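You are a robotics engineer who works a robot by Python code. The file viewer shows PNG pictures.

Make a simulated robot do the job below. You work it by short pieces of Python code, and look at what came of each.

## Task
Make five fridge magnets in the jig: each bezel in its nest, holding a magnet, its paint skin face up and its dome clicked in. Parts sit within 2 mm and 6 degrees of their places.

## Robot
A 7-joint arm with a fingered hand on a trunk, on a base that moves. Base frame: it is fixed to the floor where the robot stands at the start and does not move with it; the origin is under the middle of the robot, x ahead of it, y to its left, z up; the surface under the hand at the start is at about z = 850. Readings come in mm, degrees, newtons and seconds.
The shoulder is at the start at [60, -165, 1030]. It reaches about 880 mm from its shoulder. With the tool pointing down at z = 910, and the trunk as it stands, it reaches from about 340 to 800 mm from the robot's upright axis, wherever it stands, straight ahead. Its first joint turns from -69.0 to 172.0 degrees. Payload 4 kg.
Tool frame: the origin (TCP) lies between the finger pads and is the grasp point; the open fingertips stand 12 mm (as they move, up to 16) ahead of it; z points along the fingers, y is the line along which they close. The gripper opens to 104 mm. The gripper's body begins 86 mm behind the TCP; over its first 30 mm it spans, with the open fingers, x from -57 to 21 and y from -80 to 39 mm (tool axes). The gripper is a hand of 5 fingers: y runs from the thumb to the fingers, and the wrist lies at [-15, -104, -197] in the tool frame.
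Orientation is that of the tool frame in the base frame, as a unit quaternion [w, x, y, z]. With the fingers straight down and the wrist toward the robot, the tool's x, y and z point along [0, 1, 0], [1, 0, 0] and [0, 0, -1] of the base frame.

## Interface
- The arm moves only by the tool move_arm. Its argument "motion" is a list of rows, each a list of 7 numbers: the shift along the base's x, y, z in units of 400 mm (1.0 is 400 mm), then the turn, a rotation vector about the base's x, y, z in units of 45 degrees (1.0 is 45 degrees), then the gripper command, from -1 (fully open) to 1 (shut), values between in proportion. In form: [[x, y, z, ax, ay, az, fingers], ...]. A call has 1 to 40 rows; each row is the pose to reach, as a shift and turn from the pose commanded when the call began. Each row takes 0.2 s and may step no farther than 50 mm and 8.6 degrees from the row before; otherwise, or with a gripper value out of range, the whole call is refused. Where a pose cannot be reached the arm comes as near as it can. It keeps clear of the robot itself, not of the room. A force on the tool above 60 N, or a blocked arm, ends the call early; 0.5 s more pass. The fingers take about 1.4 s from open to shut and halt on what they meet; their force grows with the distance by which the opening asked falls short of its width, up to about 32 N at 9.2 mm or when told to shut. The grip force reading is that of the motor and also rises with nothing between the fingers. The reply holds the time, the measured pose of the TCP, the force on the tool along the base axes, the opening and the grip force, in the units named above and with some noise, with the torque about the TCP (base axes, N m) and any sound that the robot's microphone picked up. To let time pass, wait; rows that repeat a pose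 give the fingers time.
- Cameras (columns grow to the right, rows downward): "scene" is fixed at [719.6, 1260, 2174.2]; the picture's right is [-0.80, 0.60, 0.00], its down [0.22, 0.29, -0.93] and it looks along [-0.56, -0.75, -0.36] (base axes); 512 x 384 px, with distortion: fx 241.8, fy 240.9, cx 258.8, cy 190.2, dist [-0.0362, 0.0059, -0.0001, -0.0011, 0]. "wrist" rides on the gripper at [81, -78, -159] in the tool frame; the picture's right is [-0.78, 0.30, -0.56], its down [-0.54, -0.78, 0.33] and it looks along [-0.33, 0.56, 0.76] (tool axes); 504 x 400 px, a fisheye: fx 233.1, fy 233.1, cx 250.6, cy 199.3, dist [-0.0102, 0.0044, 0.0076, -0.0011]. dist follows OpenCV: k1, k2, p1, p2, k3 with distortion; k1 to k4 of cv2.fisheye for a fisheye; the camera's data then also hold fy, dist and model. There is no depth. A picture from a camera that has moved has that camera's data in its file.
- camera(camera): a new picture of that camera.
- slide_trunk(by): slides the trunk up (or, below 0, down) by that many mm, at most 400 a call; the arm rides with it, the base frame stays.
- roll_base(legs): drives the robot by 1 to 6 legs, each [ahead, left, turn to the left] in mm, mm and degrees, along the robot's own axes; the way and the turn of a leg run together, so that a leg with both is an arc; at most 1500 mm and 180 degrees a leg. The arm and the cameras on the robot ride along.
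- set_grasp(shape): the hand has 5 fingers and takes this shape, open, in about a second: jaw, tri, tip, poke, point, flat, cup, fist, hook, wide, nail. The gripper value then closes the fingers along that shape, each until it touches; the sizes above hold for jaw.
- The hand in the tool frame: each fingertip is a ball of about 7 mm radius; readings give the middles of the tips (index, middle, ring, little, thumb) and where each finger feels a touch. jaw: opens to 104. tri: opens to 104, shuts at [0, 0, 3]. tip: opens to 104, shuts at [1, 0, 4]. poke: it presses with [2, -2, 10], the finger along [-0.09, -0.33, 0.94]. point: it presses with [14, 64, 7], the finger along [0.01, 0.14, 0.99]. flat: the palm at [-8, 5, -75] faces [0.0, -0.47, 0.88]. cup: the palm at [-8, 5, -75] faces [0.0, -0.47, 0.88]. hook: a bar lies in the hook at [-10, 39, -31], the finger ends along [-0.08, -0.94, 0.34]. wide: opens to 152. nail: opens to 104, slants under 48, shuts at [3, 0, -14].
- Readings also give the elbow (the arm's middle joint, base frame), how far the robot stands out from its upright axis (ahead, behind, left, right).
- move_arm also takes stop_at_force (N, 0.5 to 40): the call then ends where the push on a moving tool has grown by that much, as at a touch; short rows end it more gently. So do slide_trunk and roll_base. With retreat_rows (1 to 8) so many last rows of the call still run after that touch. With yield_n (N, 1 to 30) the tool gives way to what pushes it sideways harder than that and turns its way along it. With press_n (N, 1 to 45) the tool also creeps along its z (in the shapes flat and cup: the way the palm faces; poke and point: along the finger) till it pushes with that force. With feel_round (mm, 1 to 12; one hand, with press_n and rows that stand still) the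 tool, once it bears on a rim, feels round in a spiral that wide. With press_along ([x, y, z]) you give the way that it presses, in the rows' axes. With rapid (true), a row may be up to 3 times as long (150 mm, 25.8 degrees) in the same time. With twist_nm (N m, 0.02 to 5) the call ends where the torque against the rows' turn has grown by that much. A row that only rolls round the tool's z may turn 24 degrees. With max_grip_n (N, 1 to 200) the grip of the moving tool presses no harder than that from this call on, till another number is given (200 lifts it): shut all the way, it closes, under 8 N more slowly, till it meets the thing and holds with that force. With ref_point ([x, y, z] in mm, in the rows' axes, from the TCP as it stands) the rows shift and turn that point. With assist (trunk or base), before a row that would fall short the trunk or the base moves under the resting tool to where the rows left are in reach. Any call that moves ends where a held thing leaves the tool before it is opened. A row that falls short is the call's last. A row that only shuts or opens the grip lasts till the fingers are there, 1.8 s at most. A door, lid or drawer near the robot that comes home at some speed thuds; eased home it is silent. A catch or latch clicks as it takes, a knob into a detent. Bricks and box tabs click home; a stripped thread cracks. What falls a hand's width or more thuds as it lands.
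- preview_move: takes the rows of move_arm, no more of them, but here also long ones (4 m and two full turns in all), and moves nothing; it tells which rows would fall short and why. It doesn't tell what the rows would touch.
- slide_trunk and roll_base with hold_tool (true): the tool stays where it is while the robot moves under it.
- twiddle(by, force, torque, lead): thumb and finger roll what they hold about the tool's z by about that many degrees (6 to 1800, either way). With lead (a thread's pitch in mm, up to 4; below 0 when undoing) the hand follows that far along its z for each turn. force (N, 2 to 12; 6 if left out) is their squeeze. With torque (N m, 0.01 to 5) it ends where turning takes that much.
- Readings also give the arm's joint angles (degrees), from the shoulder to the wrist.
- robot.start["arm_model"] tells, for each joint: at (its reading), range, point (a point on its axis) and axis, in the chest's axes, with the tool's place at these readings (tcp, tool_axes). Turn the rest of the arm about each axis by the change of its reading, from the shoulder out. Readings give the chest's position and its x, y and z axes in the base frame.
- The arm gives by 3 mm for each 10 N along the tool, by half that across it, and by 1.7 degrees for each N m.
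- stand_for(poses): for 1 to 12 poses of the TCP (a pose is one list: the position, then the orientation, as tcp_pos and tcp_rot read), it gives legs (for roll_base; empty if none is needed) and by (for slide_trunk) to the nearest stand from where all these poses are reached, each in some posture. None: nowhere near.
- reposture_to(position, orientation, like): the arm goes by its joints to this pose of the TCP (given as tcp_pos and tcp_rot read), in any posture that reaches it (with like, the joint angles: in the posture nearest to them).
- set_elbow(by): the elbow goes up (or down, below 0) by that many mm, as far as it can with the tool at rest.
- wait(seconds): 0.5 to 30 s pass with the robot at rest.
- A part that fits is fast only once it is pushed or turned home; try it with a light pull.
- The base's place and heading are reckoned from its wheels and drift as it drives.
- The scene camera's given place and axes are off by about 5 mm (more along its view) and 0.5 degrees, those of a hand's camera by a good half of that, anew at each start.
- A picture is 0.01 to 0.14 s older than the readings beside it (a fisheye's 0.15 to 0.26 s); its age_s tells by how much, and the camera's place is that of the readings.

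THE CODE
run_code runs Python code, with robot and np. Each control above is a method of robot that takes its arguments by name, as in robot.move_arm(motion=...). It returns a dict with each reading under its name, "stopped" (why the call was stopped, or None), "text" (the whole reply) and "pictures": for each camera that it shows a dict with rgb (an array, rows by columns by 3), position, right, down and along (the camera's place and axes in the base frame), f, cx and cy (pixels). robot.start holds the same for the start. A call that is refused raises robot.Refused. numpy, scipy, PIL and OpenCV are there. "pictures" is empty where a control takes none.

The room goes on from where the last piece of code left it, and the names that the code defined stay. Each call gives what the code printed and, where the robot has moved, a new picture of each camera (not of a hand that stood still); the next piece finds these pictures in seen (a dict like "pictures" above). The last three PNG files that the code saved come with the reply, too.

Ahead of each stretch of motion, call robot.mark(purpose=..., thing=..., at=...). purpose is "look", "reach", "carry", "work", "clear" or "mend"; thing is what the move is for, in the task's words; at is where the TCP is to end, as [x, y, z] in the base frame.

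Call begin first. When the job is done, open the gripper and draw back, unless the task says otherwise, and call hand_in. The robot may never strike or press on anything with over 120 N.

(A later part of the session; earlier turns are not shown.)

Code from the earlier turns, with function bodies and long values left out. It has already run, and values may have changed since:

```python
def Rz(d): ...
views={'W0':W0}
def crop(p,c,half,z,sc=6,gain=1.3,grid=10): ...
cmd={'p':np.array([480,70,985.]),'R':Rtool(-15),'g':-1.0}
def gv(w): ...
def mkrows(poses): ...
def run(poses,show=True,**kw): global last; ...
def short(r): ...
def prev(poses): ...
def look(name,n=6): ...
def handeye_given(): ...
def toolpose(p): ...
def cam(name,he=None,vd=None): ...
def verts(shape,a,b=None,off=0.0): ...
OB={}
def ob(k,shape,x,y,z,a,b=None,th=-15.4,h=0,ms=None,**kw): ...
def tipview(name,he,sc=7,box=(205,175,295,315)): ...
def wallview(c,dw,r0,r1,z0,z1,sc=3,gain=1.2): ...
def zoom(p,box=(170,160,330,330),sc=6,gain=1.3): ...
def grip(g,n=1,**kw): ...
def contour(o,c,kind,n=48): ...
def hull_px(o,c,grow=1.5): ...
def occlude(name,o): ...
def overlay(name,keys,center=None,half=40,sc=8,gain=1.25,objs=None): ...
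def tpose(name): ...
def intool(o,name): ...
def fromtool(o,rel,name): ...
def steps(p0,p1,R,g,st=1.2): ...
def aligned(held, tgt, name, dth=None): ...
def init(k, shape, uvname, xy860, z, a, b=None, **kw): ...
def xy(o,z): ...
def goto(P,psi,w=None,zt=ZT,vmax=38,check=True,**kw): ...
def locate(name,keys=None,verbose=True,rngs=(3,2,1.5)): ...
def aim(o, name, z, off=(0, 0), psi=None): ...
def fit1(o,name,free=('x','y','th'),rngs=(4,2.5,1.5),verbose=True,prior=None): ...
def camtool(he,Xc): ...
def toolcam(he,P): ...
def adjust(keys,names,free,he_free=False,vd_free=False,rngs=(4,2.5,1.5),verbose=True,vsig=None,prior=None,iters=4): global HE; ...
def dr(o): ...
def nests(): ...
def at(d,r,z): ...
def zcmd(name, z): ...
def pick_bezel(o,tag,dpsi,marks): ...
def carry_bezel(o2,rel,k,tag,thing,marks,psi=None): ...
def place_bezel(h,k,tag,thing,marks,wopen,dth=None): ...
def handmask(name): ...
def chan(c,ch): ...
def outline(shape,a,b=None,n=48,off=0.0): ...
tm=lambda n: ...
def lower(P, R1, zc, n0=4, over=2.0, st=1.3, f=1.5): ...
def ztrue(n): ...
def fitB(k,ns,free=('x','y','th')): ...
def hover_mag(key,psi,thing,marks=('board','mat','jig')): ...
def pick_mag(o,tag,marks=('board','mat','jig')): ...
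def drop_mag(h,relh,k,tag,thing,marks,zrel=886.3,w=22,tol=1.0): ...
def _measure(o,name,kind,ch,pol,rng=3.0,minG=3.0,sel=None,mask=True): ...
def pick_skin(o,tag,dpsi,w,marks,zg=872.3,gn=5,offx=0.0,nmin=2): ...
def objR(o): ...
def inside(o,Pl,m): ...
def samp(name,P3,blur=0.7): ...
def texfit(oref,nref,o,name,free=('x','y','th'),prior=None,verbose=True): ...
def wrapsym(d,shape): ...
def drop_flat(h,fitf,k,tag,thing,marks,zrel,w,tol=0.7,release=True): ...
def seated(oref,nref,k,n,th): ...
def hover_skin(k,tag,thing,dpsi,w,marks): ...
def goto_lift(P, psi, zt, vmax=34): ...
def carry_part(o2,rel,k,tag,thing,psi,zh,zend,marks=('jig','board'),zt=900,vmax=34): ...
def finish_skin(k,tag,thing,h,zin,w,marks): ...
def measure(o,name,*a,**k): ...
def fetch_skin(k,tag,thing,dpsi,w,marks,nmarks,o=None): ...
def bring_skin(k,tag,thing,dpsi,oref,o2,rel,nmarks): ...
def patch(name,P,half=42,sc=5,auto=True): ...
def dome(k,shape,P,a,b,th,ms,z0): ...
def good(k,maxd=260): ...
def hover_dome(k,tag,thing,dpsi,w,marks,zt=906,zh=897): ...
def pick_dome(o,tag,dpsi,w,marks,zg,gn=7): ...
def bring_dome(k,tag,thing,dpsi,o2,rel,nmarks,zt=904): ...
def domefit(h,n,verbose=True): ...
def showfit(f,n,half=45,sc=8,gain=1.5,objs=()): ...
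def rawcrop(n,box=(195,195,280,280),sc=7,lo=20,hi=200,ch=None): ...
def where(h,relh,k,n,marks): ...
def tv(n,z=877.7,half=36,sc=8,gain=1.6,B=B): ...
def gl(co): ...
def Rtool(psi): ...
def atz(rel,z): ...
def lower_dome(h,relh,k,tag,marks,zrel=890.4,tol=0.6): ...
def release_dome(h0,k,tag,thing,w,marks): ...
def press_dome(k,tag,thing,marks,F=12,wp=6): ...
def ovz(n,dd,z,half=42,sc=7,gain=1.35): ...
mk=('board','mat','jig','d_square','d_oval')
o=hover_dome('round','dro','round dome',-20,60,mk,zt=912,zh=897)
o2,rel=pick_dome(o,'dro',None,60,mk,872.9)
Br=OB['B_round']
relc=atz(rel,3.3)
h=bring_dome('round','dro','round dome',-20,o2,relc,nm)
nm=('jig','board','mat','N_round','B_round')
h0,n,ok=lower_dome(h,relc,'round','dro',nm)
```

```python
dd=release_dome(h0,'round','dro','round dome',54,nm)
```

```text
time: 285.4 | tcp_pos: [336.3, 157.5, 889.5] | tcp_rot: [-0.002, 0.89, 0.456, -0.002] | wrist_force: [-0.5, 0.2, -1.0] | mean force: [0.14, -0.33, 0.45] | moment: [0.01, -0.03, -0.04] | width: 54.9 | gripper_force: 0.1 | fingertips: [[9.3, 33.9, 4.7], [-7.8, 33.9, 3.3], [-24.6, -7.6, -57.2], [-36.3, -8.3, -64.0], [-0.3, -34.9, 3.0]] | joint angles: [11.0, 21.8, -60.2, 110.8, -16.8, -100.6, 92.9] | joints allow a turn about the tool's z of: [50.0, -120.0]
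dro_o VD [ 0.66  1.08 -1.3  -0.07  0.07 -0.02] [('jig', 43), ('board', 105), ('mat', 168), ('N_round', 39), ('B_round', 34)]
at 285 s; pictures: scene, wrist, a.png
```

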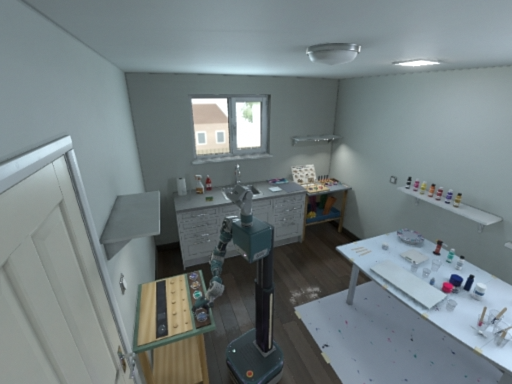

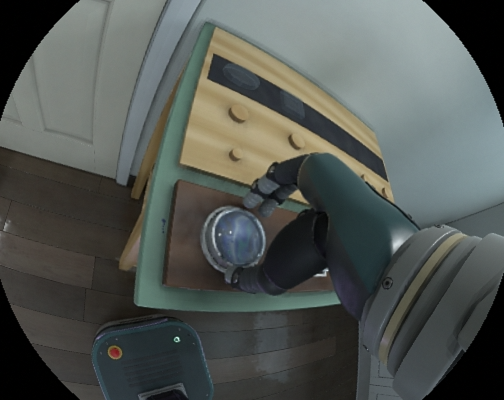

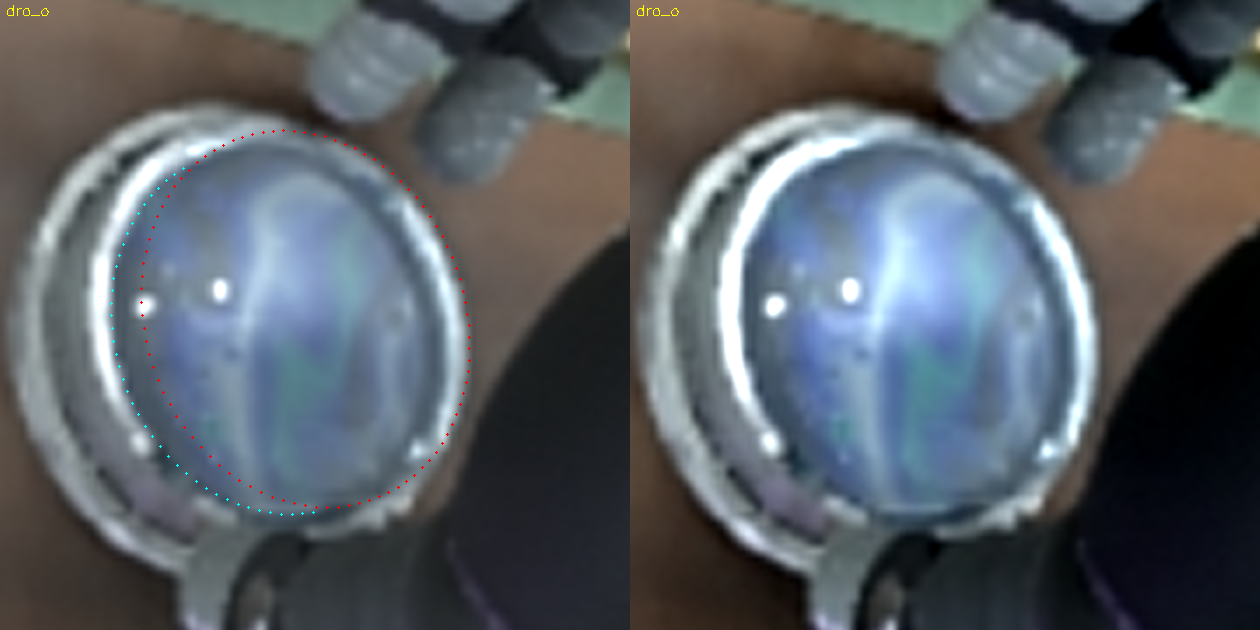

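```python
r=press_dome('round','dro','round dome',nm)
```

```text
shift [0.92 0.89]
time: 288.0 | tcp_pos: [337.8, 159.1, 907.2] | tcp_rot: [-0.002, 0.89, 0.456, -0.002] | wrist_force: [1.6, 0.1, 0.0] | moment: [-0.03, 0.0, 0.02] | width: 7.0 | gripper_force: 0.1 | fingertips: [[7.5, 7.8, 2.6], [-9.5, 8.0, 2.8], [-25.0, -6.9, -55.7], [-36.4, -8.0, -63.3], [0.5, -8.6, 1.9]] | joint angles: [11.5, 21.7, -59.5, 113.2, -16.4, -103.2, 91.4] | joints allow a turn about the tool's z of: [50.0, -310.0]
time: 290.2 | tcp_pos: [338.5, 158.8, 899.5] | tcp_rot: [-0.001, 0.89, 0.456, 0.0] | wrist_force: [0.5, -0.5, 1.4] | moment: [0.0, 0.0, 0.02] | width: 6.2 | gripper_force: 0.1 | fingertips: [[7.7, 10.4, 4.1], [-9.2, 9.2, 4.0], [-25.3, -7.2, -55.3], [-35.7, -8.0, -62.0], [-0.1, -10.3, 3.8]] | touch: [-, [-3.7, 6.5, 11.7], -, -, -] | joint angles: [11.1, 21.6, -59.4, 112.1, -16.8, -101.8, 91.8] | joints allow a turn about the tool's z of: [50.0, -310.0] | heard: snap | stopped in row 9: the force on the tool changed by as much as was asked; the commanded pose now lies on the row's line, as far along as the tool got
dro_t VD [ 0.26  0.46 -0.77 -0.11  0.14  0.03] [('jig', 50), ('board', 102), ('mat', 168), ('N_round', 59), ('B_round', 23)]
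898.8374554667712
at 290 s; pictures: scene, wrist, a.png
```

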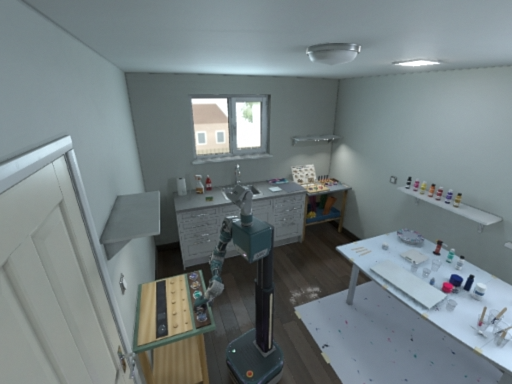

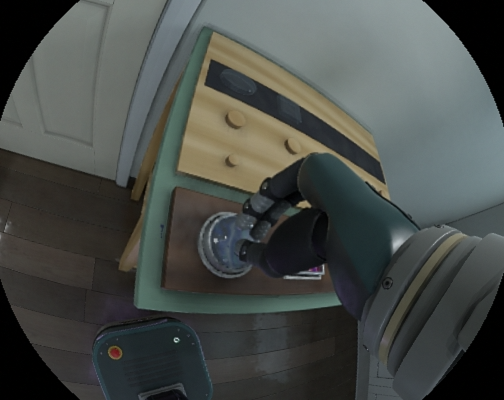

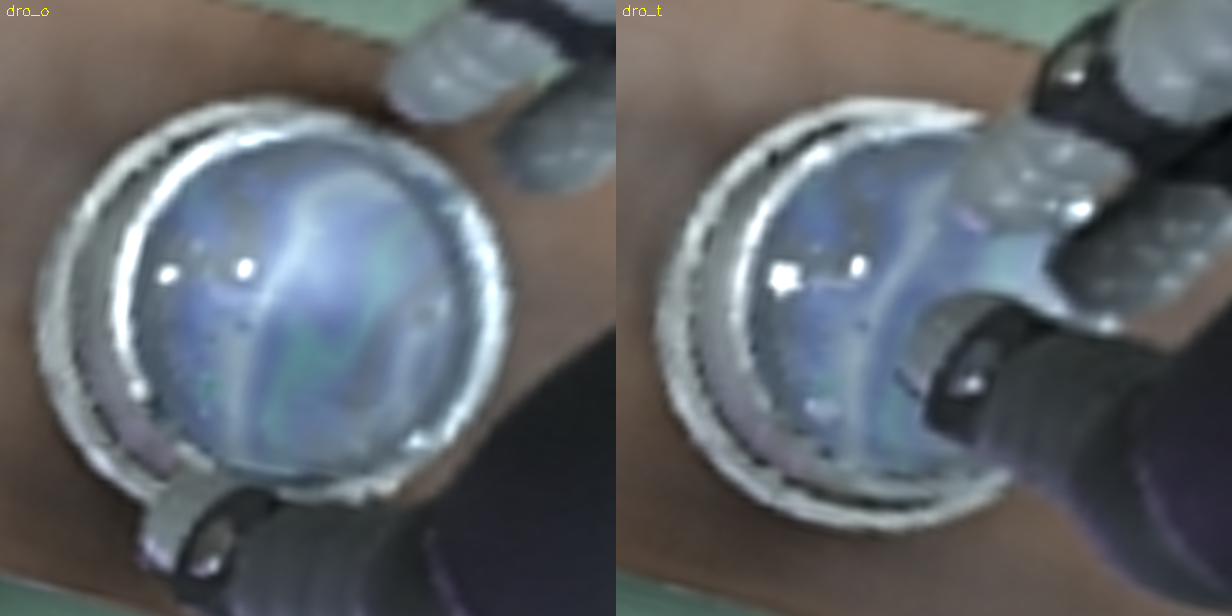

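```python
cmd['p'][2]-=0.4
mk=('board','mat','jig','d_square','B_round','N_round')
o=hover_dome('oval','dov','oval dome',0,53,mk,zt=912,zh=897)
```

```text
time: 292.8 | tcp_pos: [570.8, 94.0, 896.9] | tcp_rot: [-0.002, 0.797, 0.604, 0.001] | wrist_force: [0.0, -0.3, -0.2] | moment: [0.03, -0.01, -0.01] | width: 52.4 | gripper_force: 0.0 | fingertips: [[9.0, 33.8, 4.6], [-8.4, 33.7, 4.8], [-25.3, -7.2, -55.3], [-35.7, -8.0, -62.0], [-0.9, -33.8, 2.5]] | joint angles: [33.8, 22.9, -50.6, 78.9, 7.6, -67.0, 61.7] | joints allow a turn about the tool's z of: [90.0, -120.0]
dov_h VD [-0.64 -1.68  1.09 -0.01 -0.01 -0.04] [('board', 27), ('mat', 63), ('d_square', 36)]
_t x=571.10(0.08) y=93.69(0.08) th=-15.51(0.50) | dov_h:78/0.11
(array([-0.07265187, -0.34430957, 28.88081908]), np.float64(0.11793351958190357))
at 293 s; pictures: scene, wrist, h.png
```

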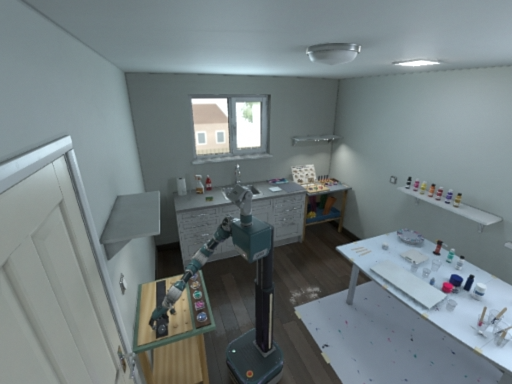

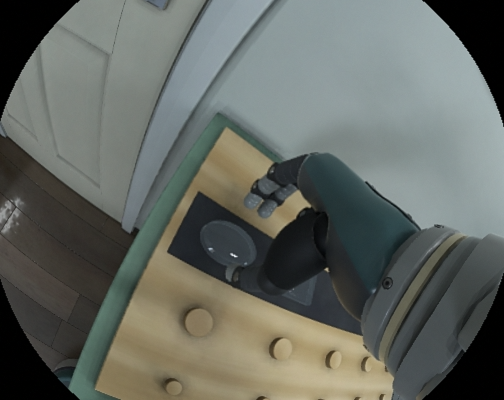

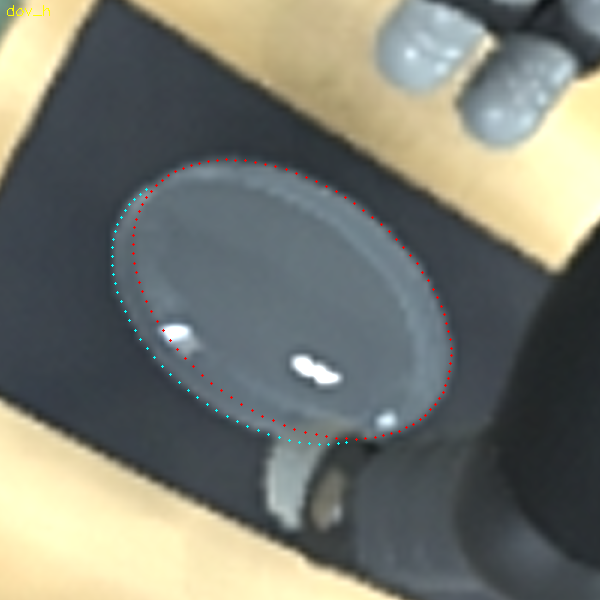

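```python
o['th']=-15.75
o2,rel=pick_dome(o,'dov',0,53,mk,872.5)
```

```text
corr [ -0.08   0.14 -24.63]
time: 294.3 | tcp_pos: [571.7, 93.2, 871.6] | tcp_rot: [-0.002, 0.797, 0.603, 0.001] | wrist_force: [-0.8, -0.2, 0.2] | moment: [0.01, -0.01, 0.02] | width: 52.3 | gripper_force: 0.2 | fingertips: [[9.0, 33.8, 4.6], [-8.4, 33.7, 4.8], [-25.3, -7.2, -55.3], [-35.7, -8.0, -62.0], [-0.9, -33.8, 2.5]] | joint angles: [32.8, 21.6, -50.9, 74.9, 6.0, -63.3, 62.4] | joints allow a turn about the tool's z of: [80.0, -110.0]
dov_g VD [ 2.07 -0.04  0.29  0.04 -0.09 -0.03] [('board', 23), ('mat', 43), ('d_square', 35)]
_t x=571.25(0.09) y=93.81(0.08) th=-16.07(0.53) | dov_g:61/0.10
(array([ 0.23410221, -0.6049719 ,  3.3437205 ]), np.float64(-0.37150458745674797)) 871.8465615900187 False
time: 295.9 | tcp_pos: [572.0, 93.0, 871.3] | tcp_rot: [-0.002, 0.797, 0.603, 0.002] | wrist_force: [-1.0, -0.9, 1.1] | mean force: [-0.11, 0.13, 0.41] | moment: [-0.08, 0.01, -0.02] | width: 35.5 | gripper_force: 7.4 | fingertips: [[9.2, 24.1, 4.7], [-8.5, 24.0, 4.1], [-24.8, -6.4, -59.5], [-36.0, -6.6, -65.9], [0.2, -26.1, 2.6]] | touch: [[8.2, 18.7, 3.7], [-7.5, 20.4, 5.9], -, -, [0.0, -19.3, 3.3]] | joint angles: [32.9, 21.6, -50.9, 74.7, 5.9, -63.2, 62.4] | joints allow a turn about the tool's z of: [80.0, -110.0]
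dov_c VD [ 1.21  0.47 -0.92  0.04 -0.08 -0.02] [('board', 23), ('mat', 48), ('d_square', 35)]
_t x=572.32(0.13) y=93.40(0.09) th=-16.10(0.64) | dov_c:41/0.12
(array([0.04953872, 1.20548139, 1.99410237]), np.float64(-0.40772582501304555)) 871.0262068307553
at 296 s; pictures: scene, wrist, c.png
```

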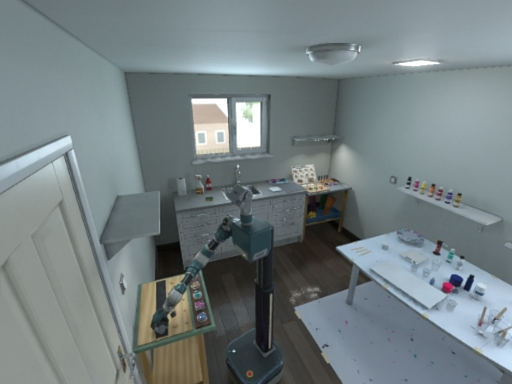

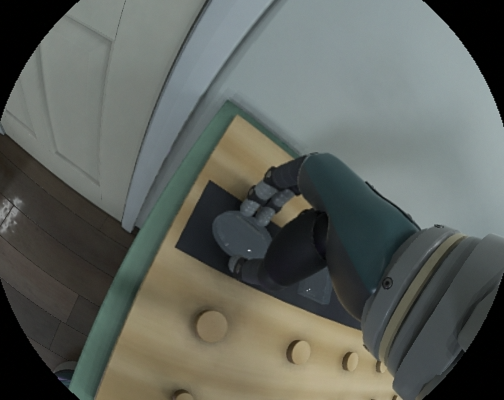

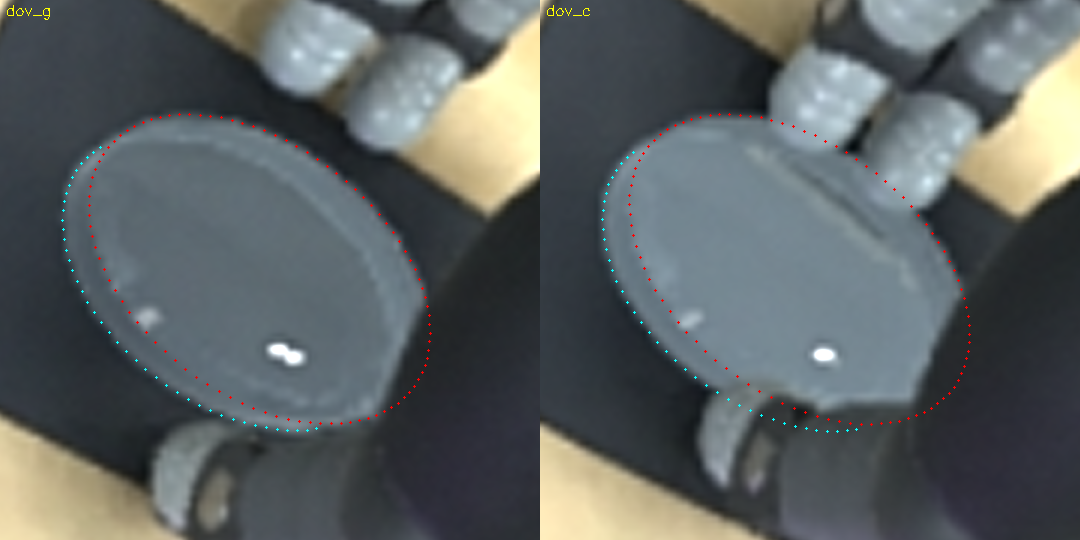

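```python
relc=atz((rel[0],-0.2),2.7); print(relc)
nm=('jig','board','B_square','N_square','N_hex','B_hex','N_oval','N_round')
h=bring_dome('oval','dov','oval dome',0,o2,relc,nm)
```

```text
(array([-0.29788557,  1.56726898,  2.7       ]), -0.2)
time: 300.0 | tcp_pos: [280.9, -33.0, 897.4] | tcp_rot: [-0.002, 0.792, 0.61, 0.001] | wrist_force: [-0.5, 0.4, 0.0] | moment: [0.03, 0.0, -0.02] | width: 35.5 | gripper_force: 7.3 | fingertips: [[9.2, 24.1, 4.7], [-9.1, 24.6, 4.2], [-25.1, -4.4, -65.0], [-37.1, -6.3, -71.5], [0.2, -26.1, 2.6]] | touch: [[7.6, 18.9, 4.9], [-8.1, 19.1, 4.0], -, -, [0.9, -20.3, 2.2]] | joint angles: [-7.8, 64.2, -47.7, 126.8, -7.7, -63.7, 89.1] | joints allow a turn about the tool's z of: [70.0, -50.0]
dov_n VD [-0.61 -0.52  1.48  0.04 -0.01  0.07] [('jig', 100), ('board', 124), ('B_square', 48), ('N_square', 72), ('N_hex', 25), ('B_hex', 17), ('N_oval', 38), ('N_round', 49)]
-1.4124508395938733 -0.21435112100033393 0.4358480995364964
at 300 s; pictures: scene, wrist, a.png
```

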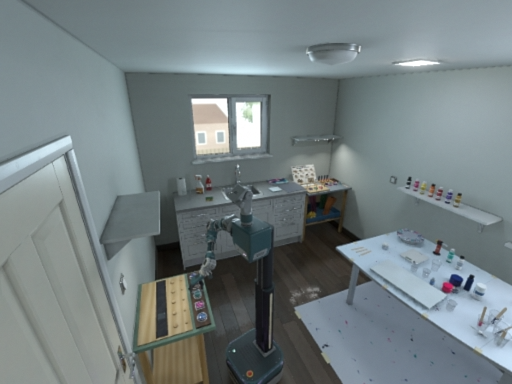

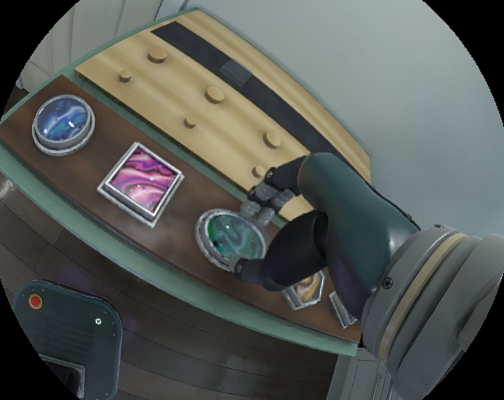

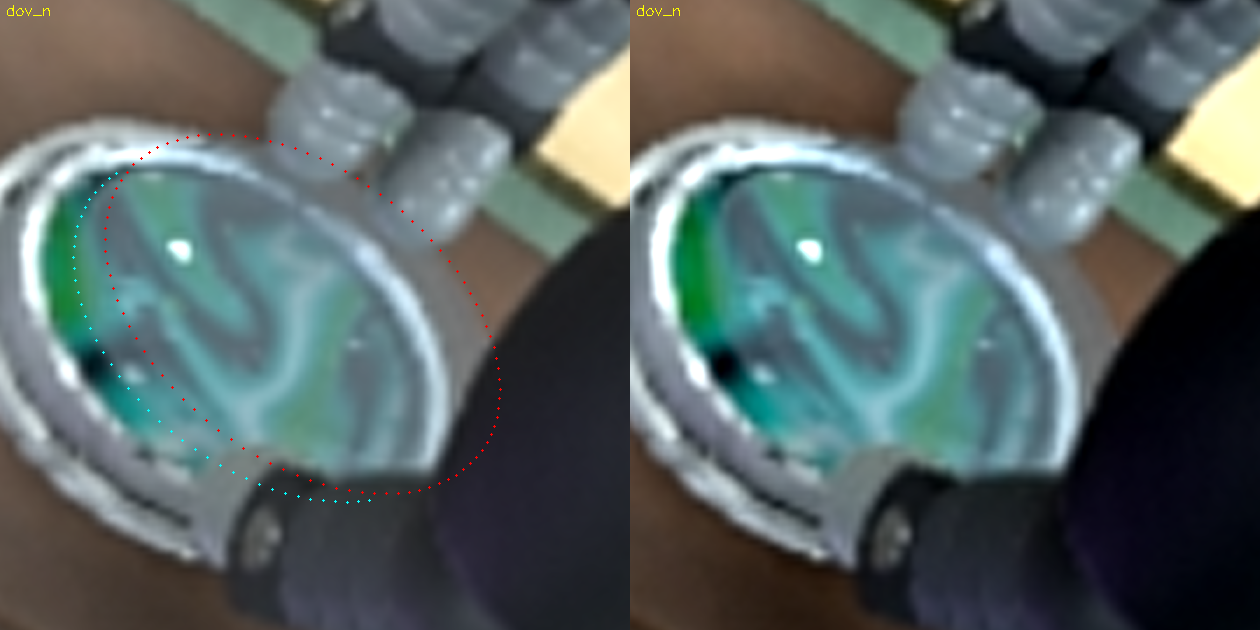

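```python
ff=domefit(h,'dov_n'); rf=intool(ff,'dov_n'); print(rf)
if np.hypot(*(rf[0]-relc[0])[:2])<1.0: relc=((relc[0]+rf[0])/2,relc[1])
h0,n,ok=lower_dome(h,relc,'oval','dov',nm,zrel=890.3,tol=0.72); print(ok)
```

```text
_t x=281.13(0.16) y=-32.59(0.10) th=-15.95(0.55) | dov_n:35/0.30
(array([-0.39949829,  1.37487843,  2.69979291]), np.float64(-1.3326894906792912))
corr [1.52 0.25 0.  ]
time: 301.3 | tcp_pos: [282.5, -33.1, 891.9] | tcp_rot: [-0.002, 0.794, 0.608, 0.002] | wrist_force: [-0.3, 1.4, 0.0] | moment: [-0.01, 0.03, 0.05] | width: 35.8 | gripper_force: 7.3 | fingertips: [[7.7, 23.6, 3.6], [-9.3, 22.6, 4.1], [-25.4, -4.1, -65.2], [-37.1, -6.3, -71.5], [0.2, -26.1, 2.6]] | touch: [[9.0, 19.2, 3.0], [-8.9, 18.0, 3.9], -, -, [0.1, -20.8, 2.9]] | joint angles: [-7.6, 63.0, -47.8, 125.5, -8.1, -63.5, 89.1] | joints allow a turn about the tool's z of: [110.0, -50.0]
dov_p0 VD [-0.84 -0.18  0.37  0.03 -0.02 -0.03] [('jig', 94), ('board', 122), ('B_square', 48), ('N_square', 72), ('N_hex', 27), ('B_hex', 21), ('N_oval', 39), ('N_round', 50)]
err [0.66 0.46] -0.05 tcp z 891.5
time: 301.9 | tcp_pos: [282.6, -32.6, 891.1] | tcp_rot: [-0.002, 0.794, 0.608, 0.002] | wrist_force: [-0.3, -0.3, -0.8] | moment: [0.06, -0.01, 0.02] | width: 35.7 | gripper_force: 6.7 | fingertips: [[7.7, 23.6, 3.6], [-8.8, 23.5, 4.2], [-25.4, -4.1, -65.2], [-37.1, -6.3, -71.5], [-0.7, -26.7, 3.3]] | touch: [[7.8, 19.6, 4.4], [-7.7, 18.7, 4.3], -, -, [-1.5, -20.8, 3.3]] | joint angles: [-7.8, 63.1, -47.8, 125.3, -8.2, -63.3, 89.2] | joints allow a turn about the tool's z of: [110.0, -50.0]
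dov_p1 VD [-0.94  0.55  1.06  0.1  -0.   -0.01] [('jig', 93), ('board', 124), ('B_square', 48), ('N_square', 72), ('N_hex', 27), ('B_hex', 22), ('N_oval', 41), ('N_round', 50)]
err [0.49 0.05] -0.07 tcp z 890.9
True
at 302 s; pictures: scene, wrist, a.png
```

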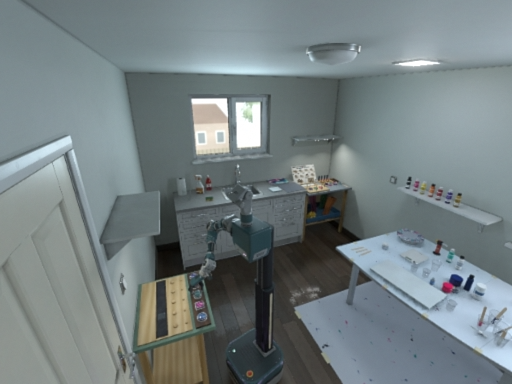

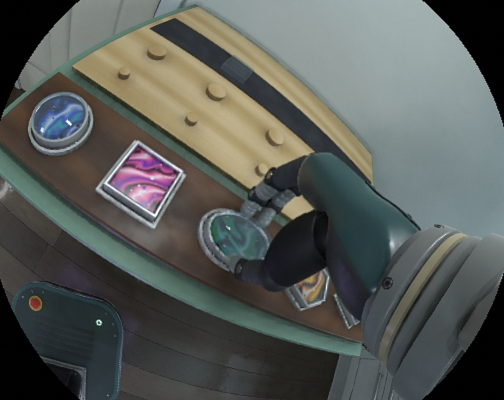

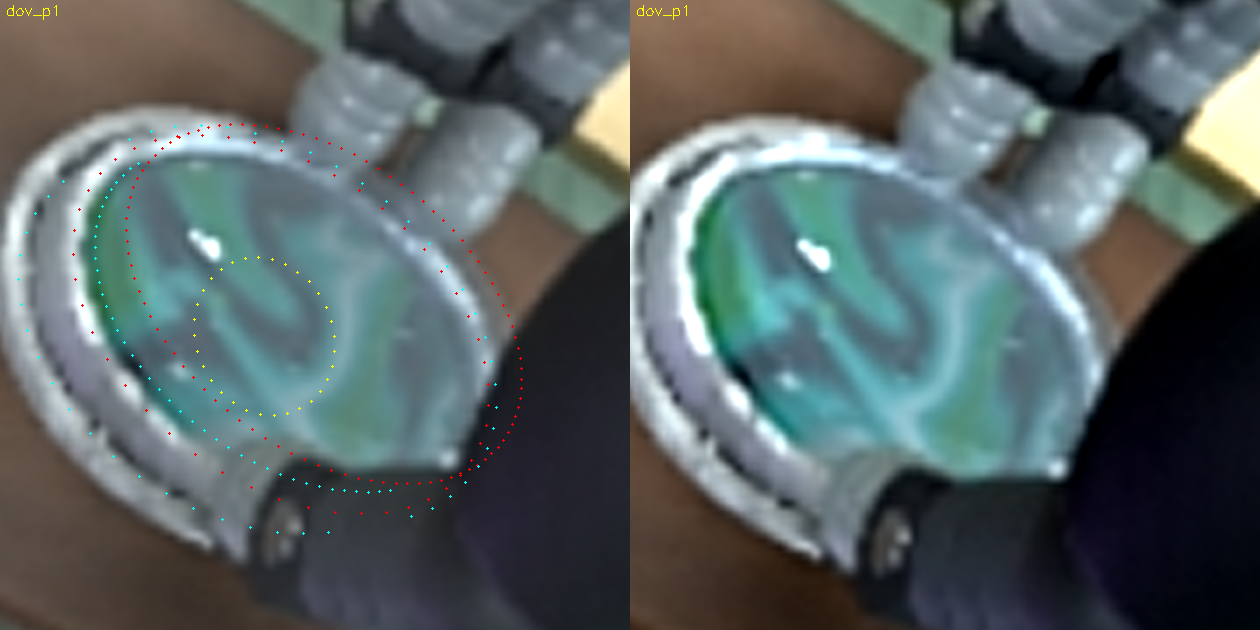

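```python
dd=release_dome(h0,'oval','dov','oval dome',47,nm)
```

```text
time: 303.5 | tcp_pos: [282.6, -32.6, 891.2] | tcp_rot: [-0.002, 0.794, 0.608, 0.002] | wrist_force: [-0.5, -0.3, 0.4] | mean force: [-0.23, 0.15, -0.08] | moment: [0.03, 0.01, -0.04] | width: 45.6 | gripper_force: 0.1 | fingertips: [[9.7, 29.3, 3.5], [-9.2, 29.9, 4.8], [-25.1, -6.6, -55.4], [-37.3, -8.5, -63.7], [0.3, -30.5, 2.9]] | joint angles: [-7.8, 63.1, -47.8, 125.3, -8.1, -63.3, 89.2] | joints allow a turn about the tool's z of: [110.0, -50.0]
dov_o VD [-1.16  0.24  0.61  0.1   0.   -0.01] [('jig', 97), ('board', 124), ('B_square', 48), ('N_square', 71), ('N_hex', 26), ('B_hex', 22), ('N_oval', 36), ('N_round', 48)]
at 303 s; pictures: scene, wrist, a.png
```

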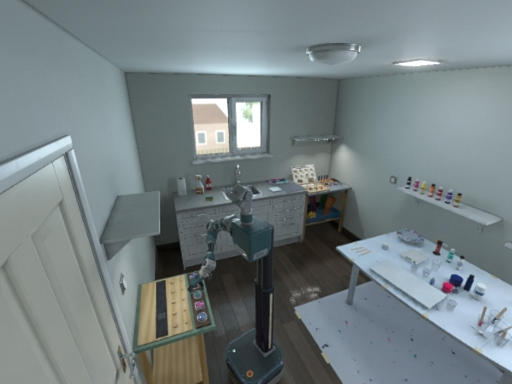

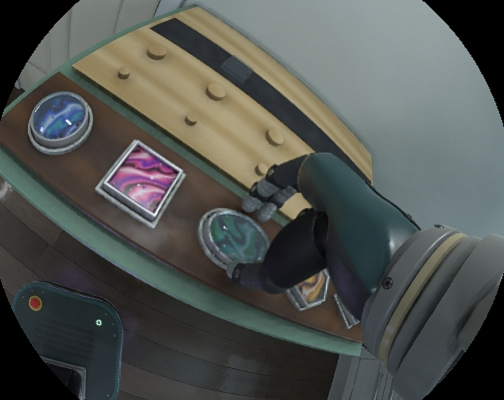

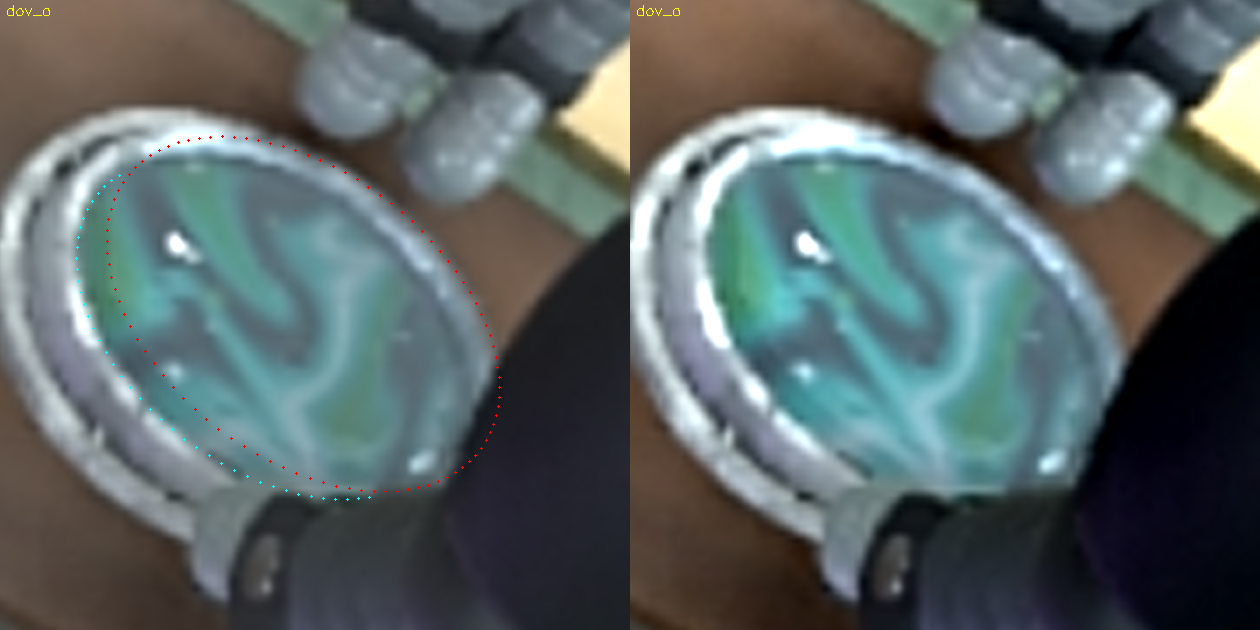

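```python
r=press_dome('oval','dov','oval dome',nm)
```

```text
shift [-0.39  0.03]
time: 306.0 | tcp_pos: [281.8, -32.1, 906.1] | tcp_rot: [-0.002, 0.794, 0.608, 0.002] | wrist_force: [-0.6, 0.4, 0.5] | moment: [0.04, 0.04, 0.0] | width: 5.2 | gripper_force: 0.0 | fingertips: [[9.1, 9.0, 3.1], [-9.4, 9.7, 3.7], [-25.1, -6.6, -55.4], [-36.6, -8.2, -62.4], [0.0, -8.5, 3.9]] | joint angles: [-7.9, 64.8, -47.0, 128.1, -6.8, -64.8, 89.0] | joints allow a turn about the tool's z of: [100.0, -50.0]
time: 308.2 | tcp_pos: [281.9, -34.0, 899.7] | tcp_rot: [-0.001, 0.794, 0.607, 0.004] | wrist_force: [-0.4, -1.1, 2.1] | moment: [-0.04, 0.0, -0.01] | width: 6.0 | gripper_force: 0.1 | fingertips: [[9.1, 9.3, 3.7], [-7.9, 9.9, 4.2], [-24.4, -6.8, -55.5], [-36.6, -8.2, -62.4], [-0.5, -11.4, 2.6]] | touch: [-, [-3.9, 8.1, 10.8], -, -, -] | joint angles: [-8.3, 64.0, -47.0, 126.8, -7.9, -63.9, 89.2] | joints allow a turn about the tool's z of: [70.0, -50.0] | heard: snap | stopped in row 8: the force on the tool changed by as much as was asked; the commanded pose now lies on the row's line, as far along as the tool got
dov_t VD [-1.78  0.03 -0.96  0.14 -0.07  0.04] [('jig', 100), ('board', 124), ('B_square', 48), ('N_square', 72), ('N_hex', 24), ('B_hex', 21), ('N_oval', 57), ('N_round', 54)]
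899.329164641375
at 308 s; pictures: scene, wrist, a.png
```

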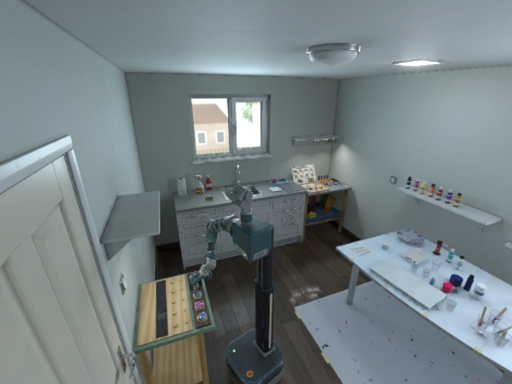

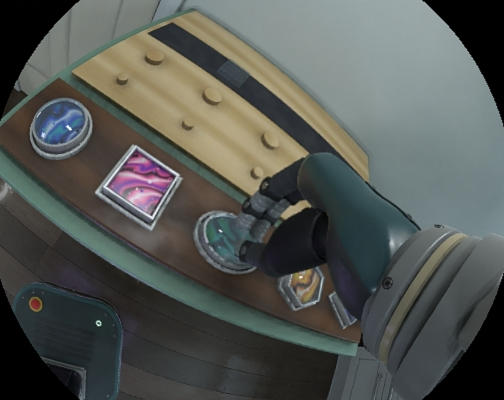

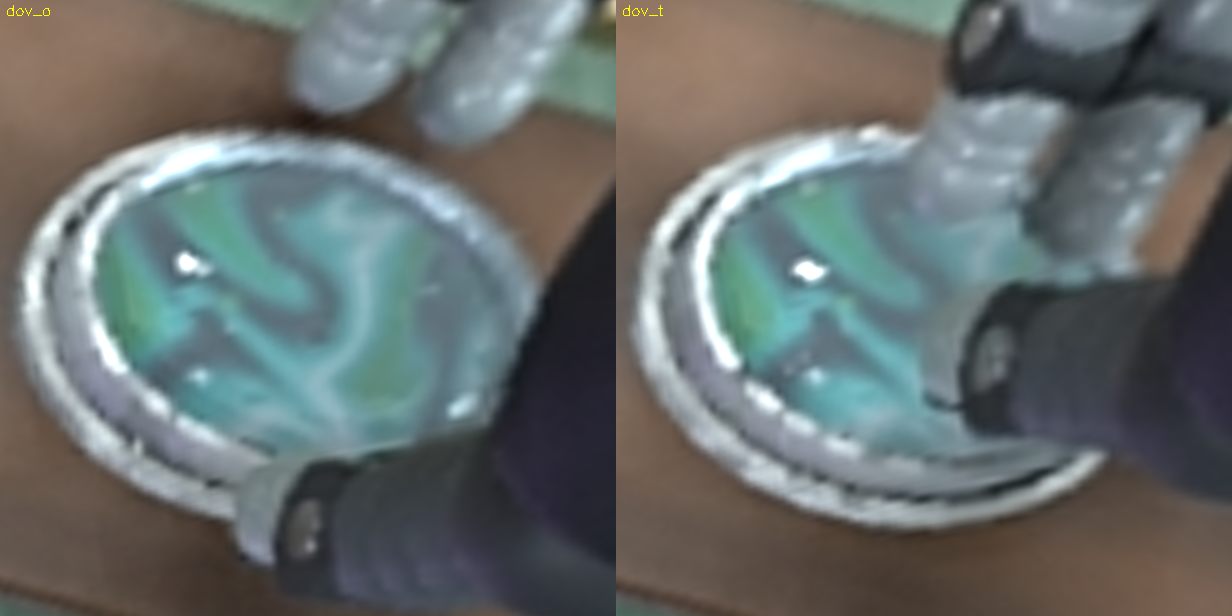

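```python
cmd['p'][2]-=0.6
mk=('board','mat','jig')
o=hover_dome('square','dsq','square dome',0,55,mk,zt=912,zh=897)
```

```text
time: 311.1 | tcp_pos: [542.7, -2.0, 896.0] | tcp_rot: [-0.002, 0.797, 0.605, -0.003] | wrist_force: [-0.5, 0.5, -0.4] | moment: [-0.03, -0.01, -0.01] | width: 52.8 | gripper_force: 0.1 | fingertips: [[9.4, 34.5, 4.5], [-9.5, 34.4, 3.6], [-24.4, -6.8, -55.5], [-36.6, -8.2, -62.4], [-0.3, -35.5, 2.7]] | joint angles: [29.2, 36.6, -48.3, 86.3, 14.2, -62.0, 59.5] | joints allow a turn about the tool's z of: [120.0, -130.0]
dsq_h VD [ 0.03 -0.42  0.1  -0.01 -0.02 -0.02] [('board', 39), ('mat', 88)]
_t x=543.49(0.07) y=-2.75(0.07) th=-16.02(0.33) | dsq_h:82/0.20
(array([ 0.34128017,  0.55242552, 26.71849625]), np.float64(-0.43282510254017303))
at 311 s; pictures: scene, wrist, h.png
```

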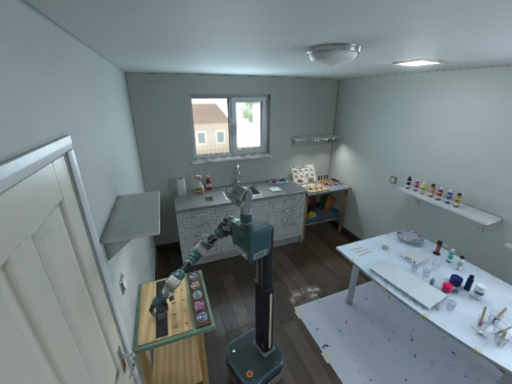

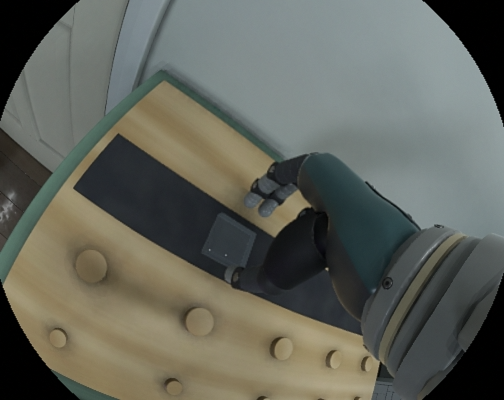

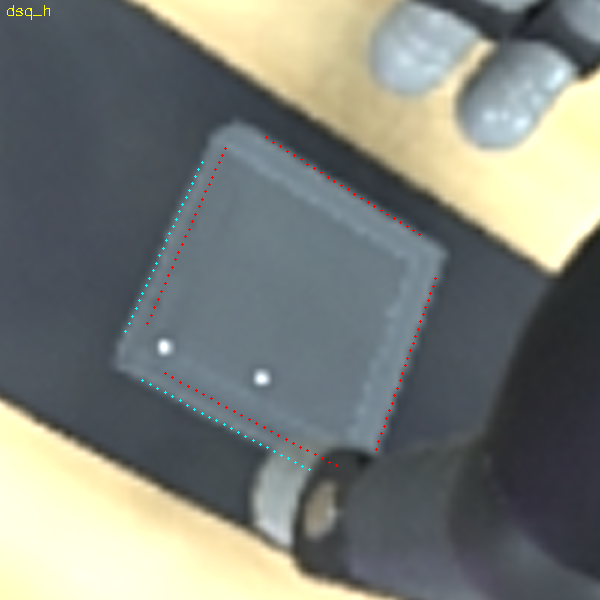

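```python
o2,rel=pick_dome(o,'dsq',0,55,mk,872.8)
```

```text
corr [  0.7    0.11 -23.62]
time: 313.2 | tcp_pos: [544.9, -3.3, 872.4] | tcp_rot: [-0.003, 0.799, 0.601, -0.004] | wrist_force: [-0.1, 0.2, -1.5] | moment: [-0.02, -0.03, 0.02] | width: 52.8 | gripper_force: 0.0 | fingertips: [[9.4, 34.5, 4.5], [-9.5, 34.4, 3.6], [-24.4, -6.8, -55.5], [-36.6, -8.2, -62.4], [-0.3, -35.5, 2.7]] | joint angles: [28.4, 34.7, -48.5, 82.3, 12.4, -59.2, 60.1] | joints allow a turn about the tool's z of: [110.0, -120.0]
dsq_g VD [-0.94  0.9  -0.8   0.03  0.03 -0.01] [('board', 37), ('mat', 72)]
_t x=543.55(0.08) y=-2.81(0.07) th=-15.92(0.32) | dsq_g:75/0.20
(array([-0.24319828, -0.15395021,  2.72308608]), np.float64(0.19408906001456394)) 872.0476115052484 False
time: 314.4 | tcp_pos: [544.9, -3.3, 872.5] | tcp_rot: [-0.004, 0.799, 0.601, -0.003] | wrist_force: [-0.6, 0.8, 0.3] | mean force: [-0.03, 0.11, 0.36] | moment: [0.0, -0.05, 0.0] | width: 38.0 | gripper_force: 7.2 | fingertips: [[8.6, 26.8, 4.1], [-9.9, 27.1, 3.7], [-23.5, -6.5, -58.1], [-36.4, -8.4, -64.1], [-0.1, -27.1, 2.8]] | touch: [[9.2, 22.4, 4.1], [-8.9, 21.5, 3.4], -, -, [0.2, -20.9, 5.4]] | joint angles: [28.4, 34.7, -48.5, 82.3, 12.4, -59.2, 60.1] | joints allow a turn about the tool's z of: [110.0, -120.0]
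dsq_c VD [-0.7   0.59  0.36  0.02  0.02 -0.01] [('board', 36), ('mat', 77)]
_t x=544.94(0.15) y=-3.03(0.08) th=-16.20(0.41) | dsq_c:53/0.19
(array([0.16105748, 0.89462178, 3.98640823]), np.float64(-0.0874397436637615)) 872.7344687510556
at 314 s; pictures: scene, wrist, c.png
```

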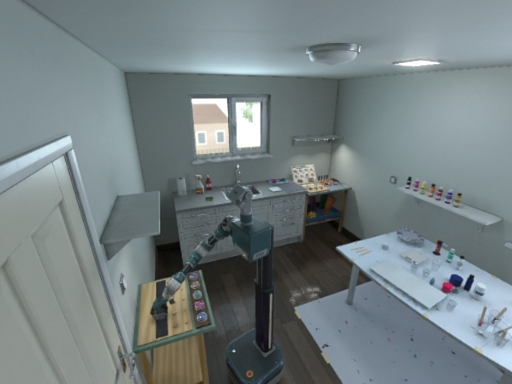

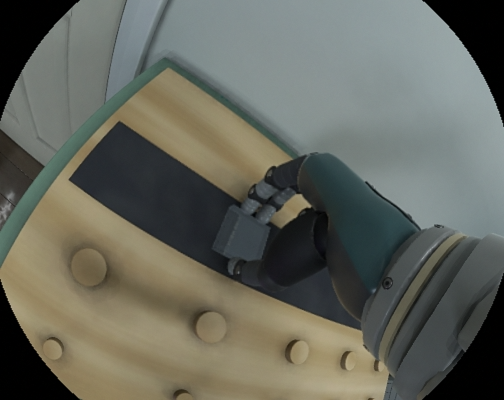

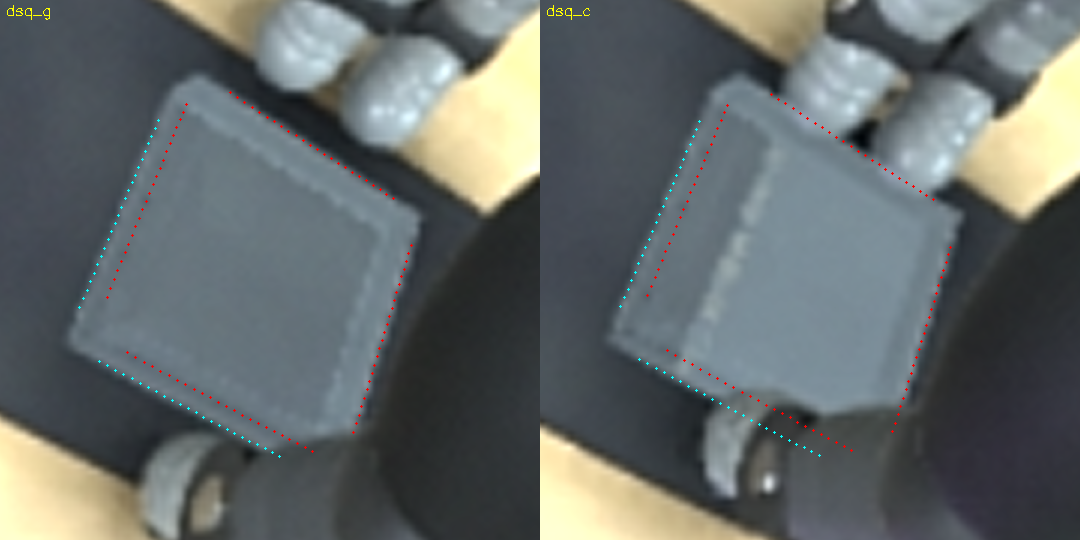

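```python
relc=atz(rel,3.4); print(relc)
nm=('jig','board','B_round','N_round','N_square','N_oval')
h=bring_dome('square','dsq','square dome',0,o2,relc,nm)
```

```text
(array([0.44582332, 0.59876939, 3.4       ]), np.float64(-0.0874397436637615))
time: 317.7 | tcp_pos: [309.7, 62.1, 899.5] | tcp_rot: [-0.002, 0.794, 0.608, 0.0] | wrist_force: [0.2, -0.5, 0.3] | moment: [-0.01, 0.02, 0.0] | width: 37.3 | gripper_force: 7.2 | fingertips: [[8.6, 25.8, 4.0], [-7.7, 27.0, 3.6], [-24.6, -4.1, -65.9], [-36.8, -5.9, -70.8], [-0.1, -27.1, 2.8]] | touch: [[8.8, 20.7, 3.8], [-9.0, 22.2, 4.2], -, -, [0.1, -22.4, 5.2]] | joint angles: [1.7, 45.6, -53.2, 124.5, -9.5, -78.5, 80.4] | joints allow a turn about the tool's z of: [90.0, -80.0]
dsq_n VD [ 0.41  0.43 -0.41 -0.03 -0.    0.1 ] [('jig', 86), ('board', 108), ('B_round', 48), ('N_round', 65), ('N_square', 38), ('N_oval', 23)]
-1.1649389737311253 0.685855289746172 0.16921797519362336
at 318 s; pictures: scene, wrist, a.png
```

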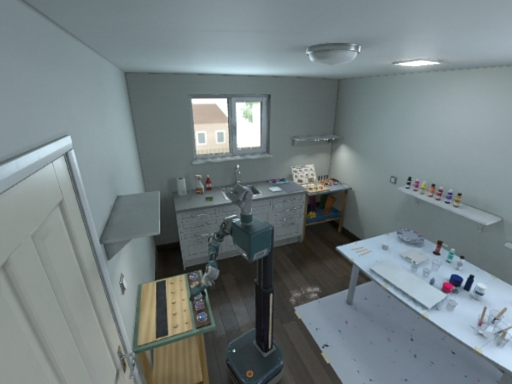

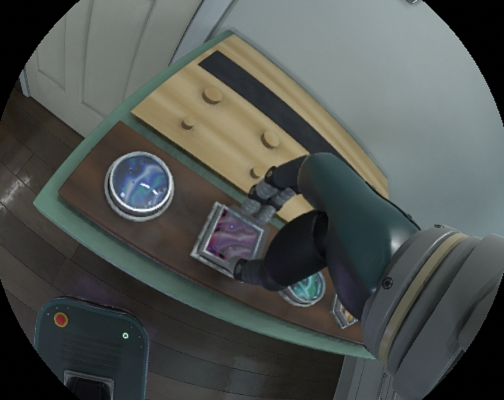

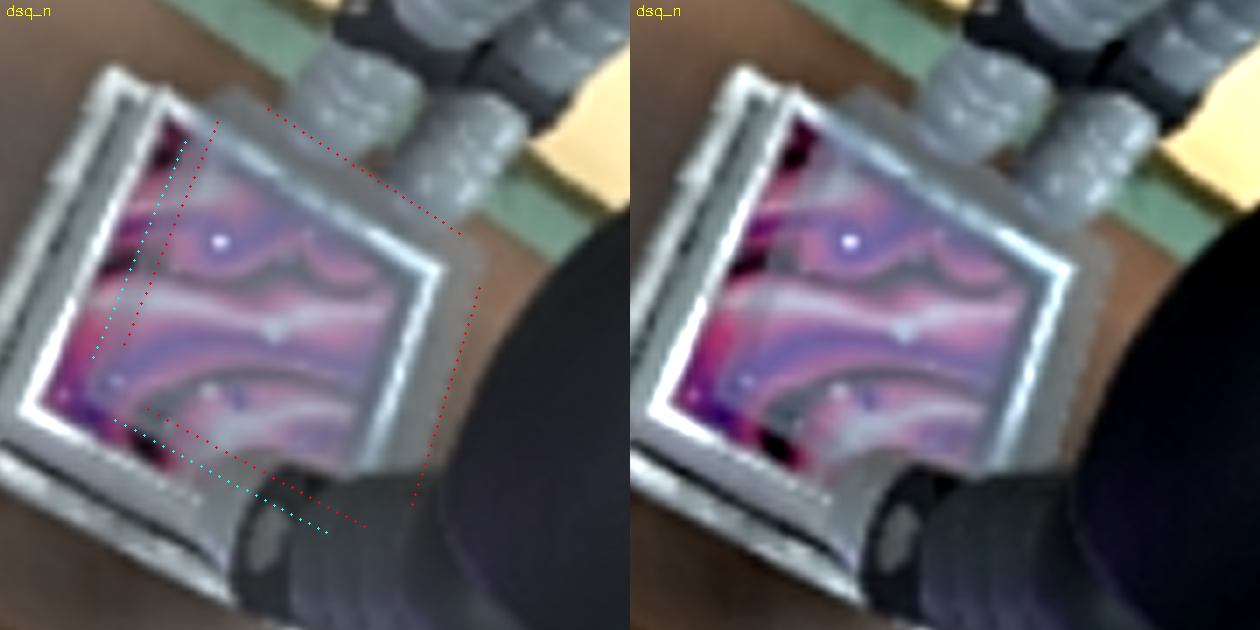

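```python
nm=('jig','board','B_round','N_round','N_square','N_oval','B_square')
views['dsq_n'].pop('occ',None); locate('dsq_n',list(nm))
h0,n,ok=lower_dome(h,relc,'square','dsq',nm,zrel=890.3,tol=0.72); print(ok)
```

```text
dsq_n VD [ 0.49  0.37 -0.2  -0.03  0.03  0.12] [('jig', 86), ('board', 108), ('B_round', 48), ('N_round', 65), ('N_square', 39), ('N_oval', 23), ('B_square', 37)]
corr [ 1.15 -0.64  0.  ]
time: 319.1 | tcp_pos: [310.2, 61.8, 891.2] | tcp_rot: [-0.003, 0.794, 0.608, 0.001] | wrist_force: [-0.8, 0.9, 0.2] | moment: [0.0, 0.03, 0.0] | width: 37.4 | gripper_force: 6.7 | fingertips: [[8.6, 25.8, 4.0], [-7.7, 27.0, 3.6], [-24.6, -4.1, -65.9], [-36.8, -5.9, -70.8], [-0.1, -27.1, 2.8]] | touch: [[8.4, 20.9, 5.7], [-9.2, 20.6, 4.2], -, -, [0.6, -22.0, 4.5]] | joint angles: [1.4, 45.2, -53.3, 122.8, -10.0, -77.0, 80.6] | joints allow a turn about the tool's z of: [90.0, -80.0]
dsq_p0 VD [-0.56  0.77 -1.2  -0.07  0.01 -0.  ] [('jig', 83), ('board', 109), ('B_round', 48), ('N_round', 61), ('N_square', 36), ('N_oval', 24), ('B_square', 29)]
err [0.21 0.08] 0.2 tcp z 890.6
True
at 319 s; pictures: scene, wrist, a.png
```

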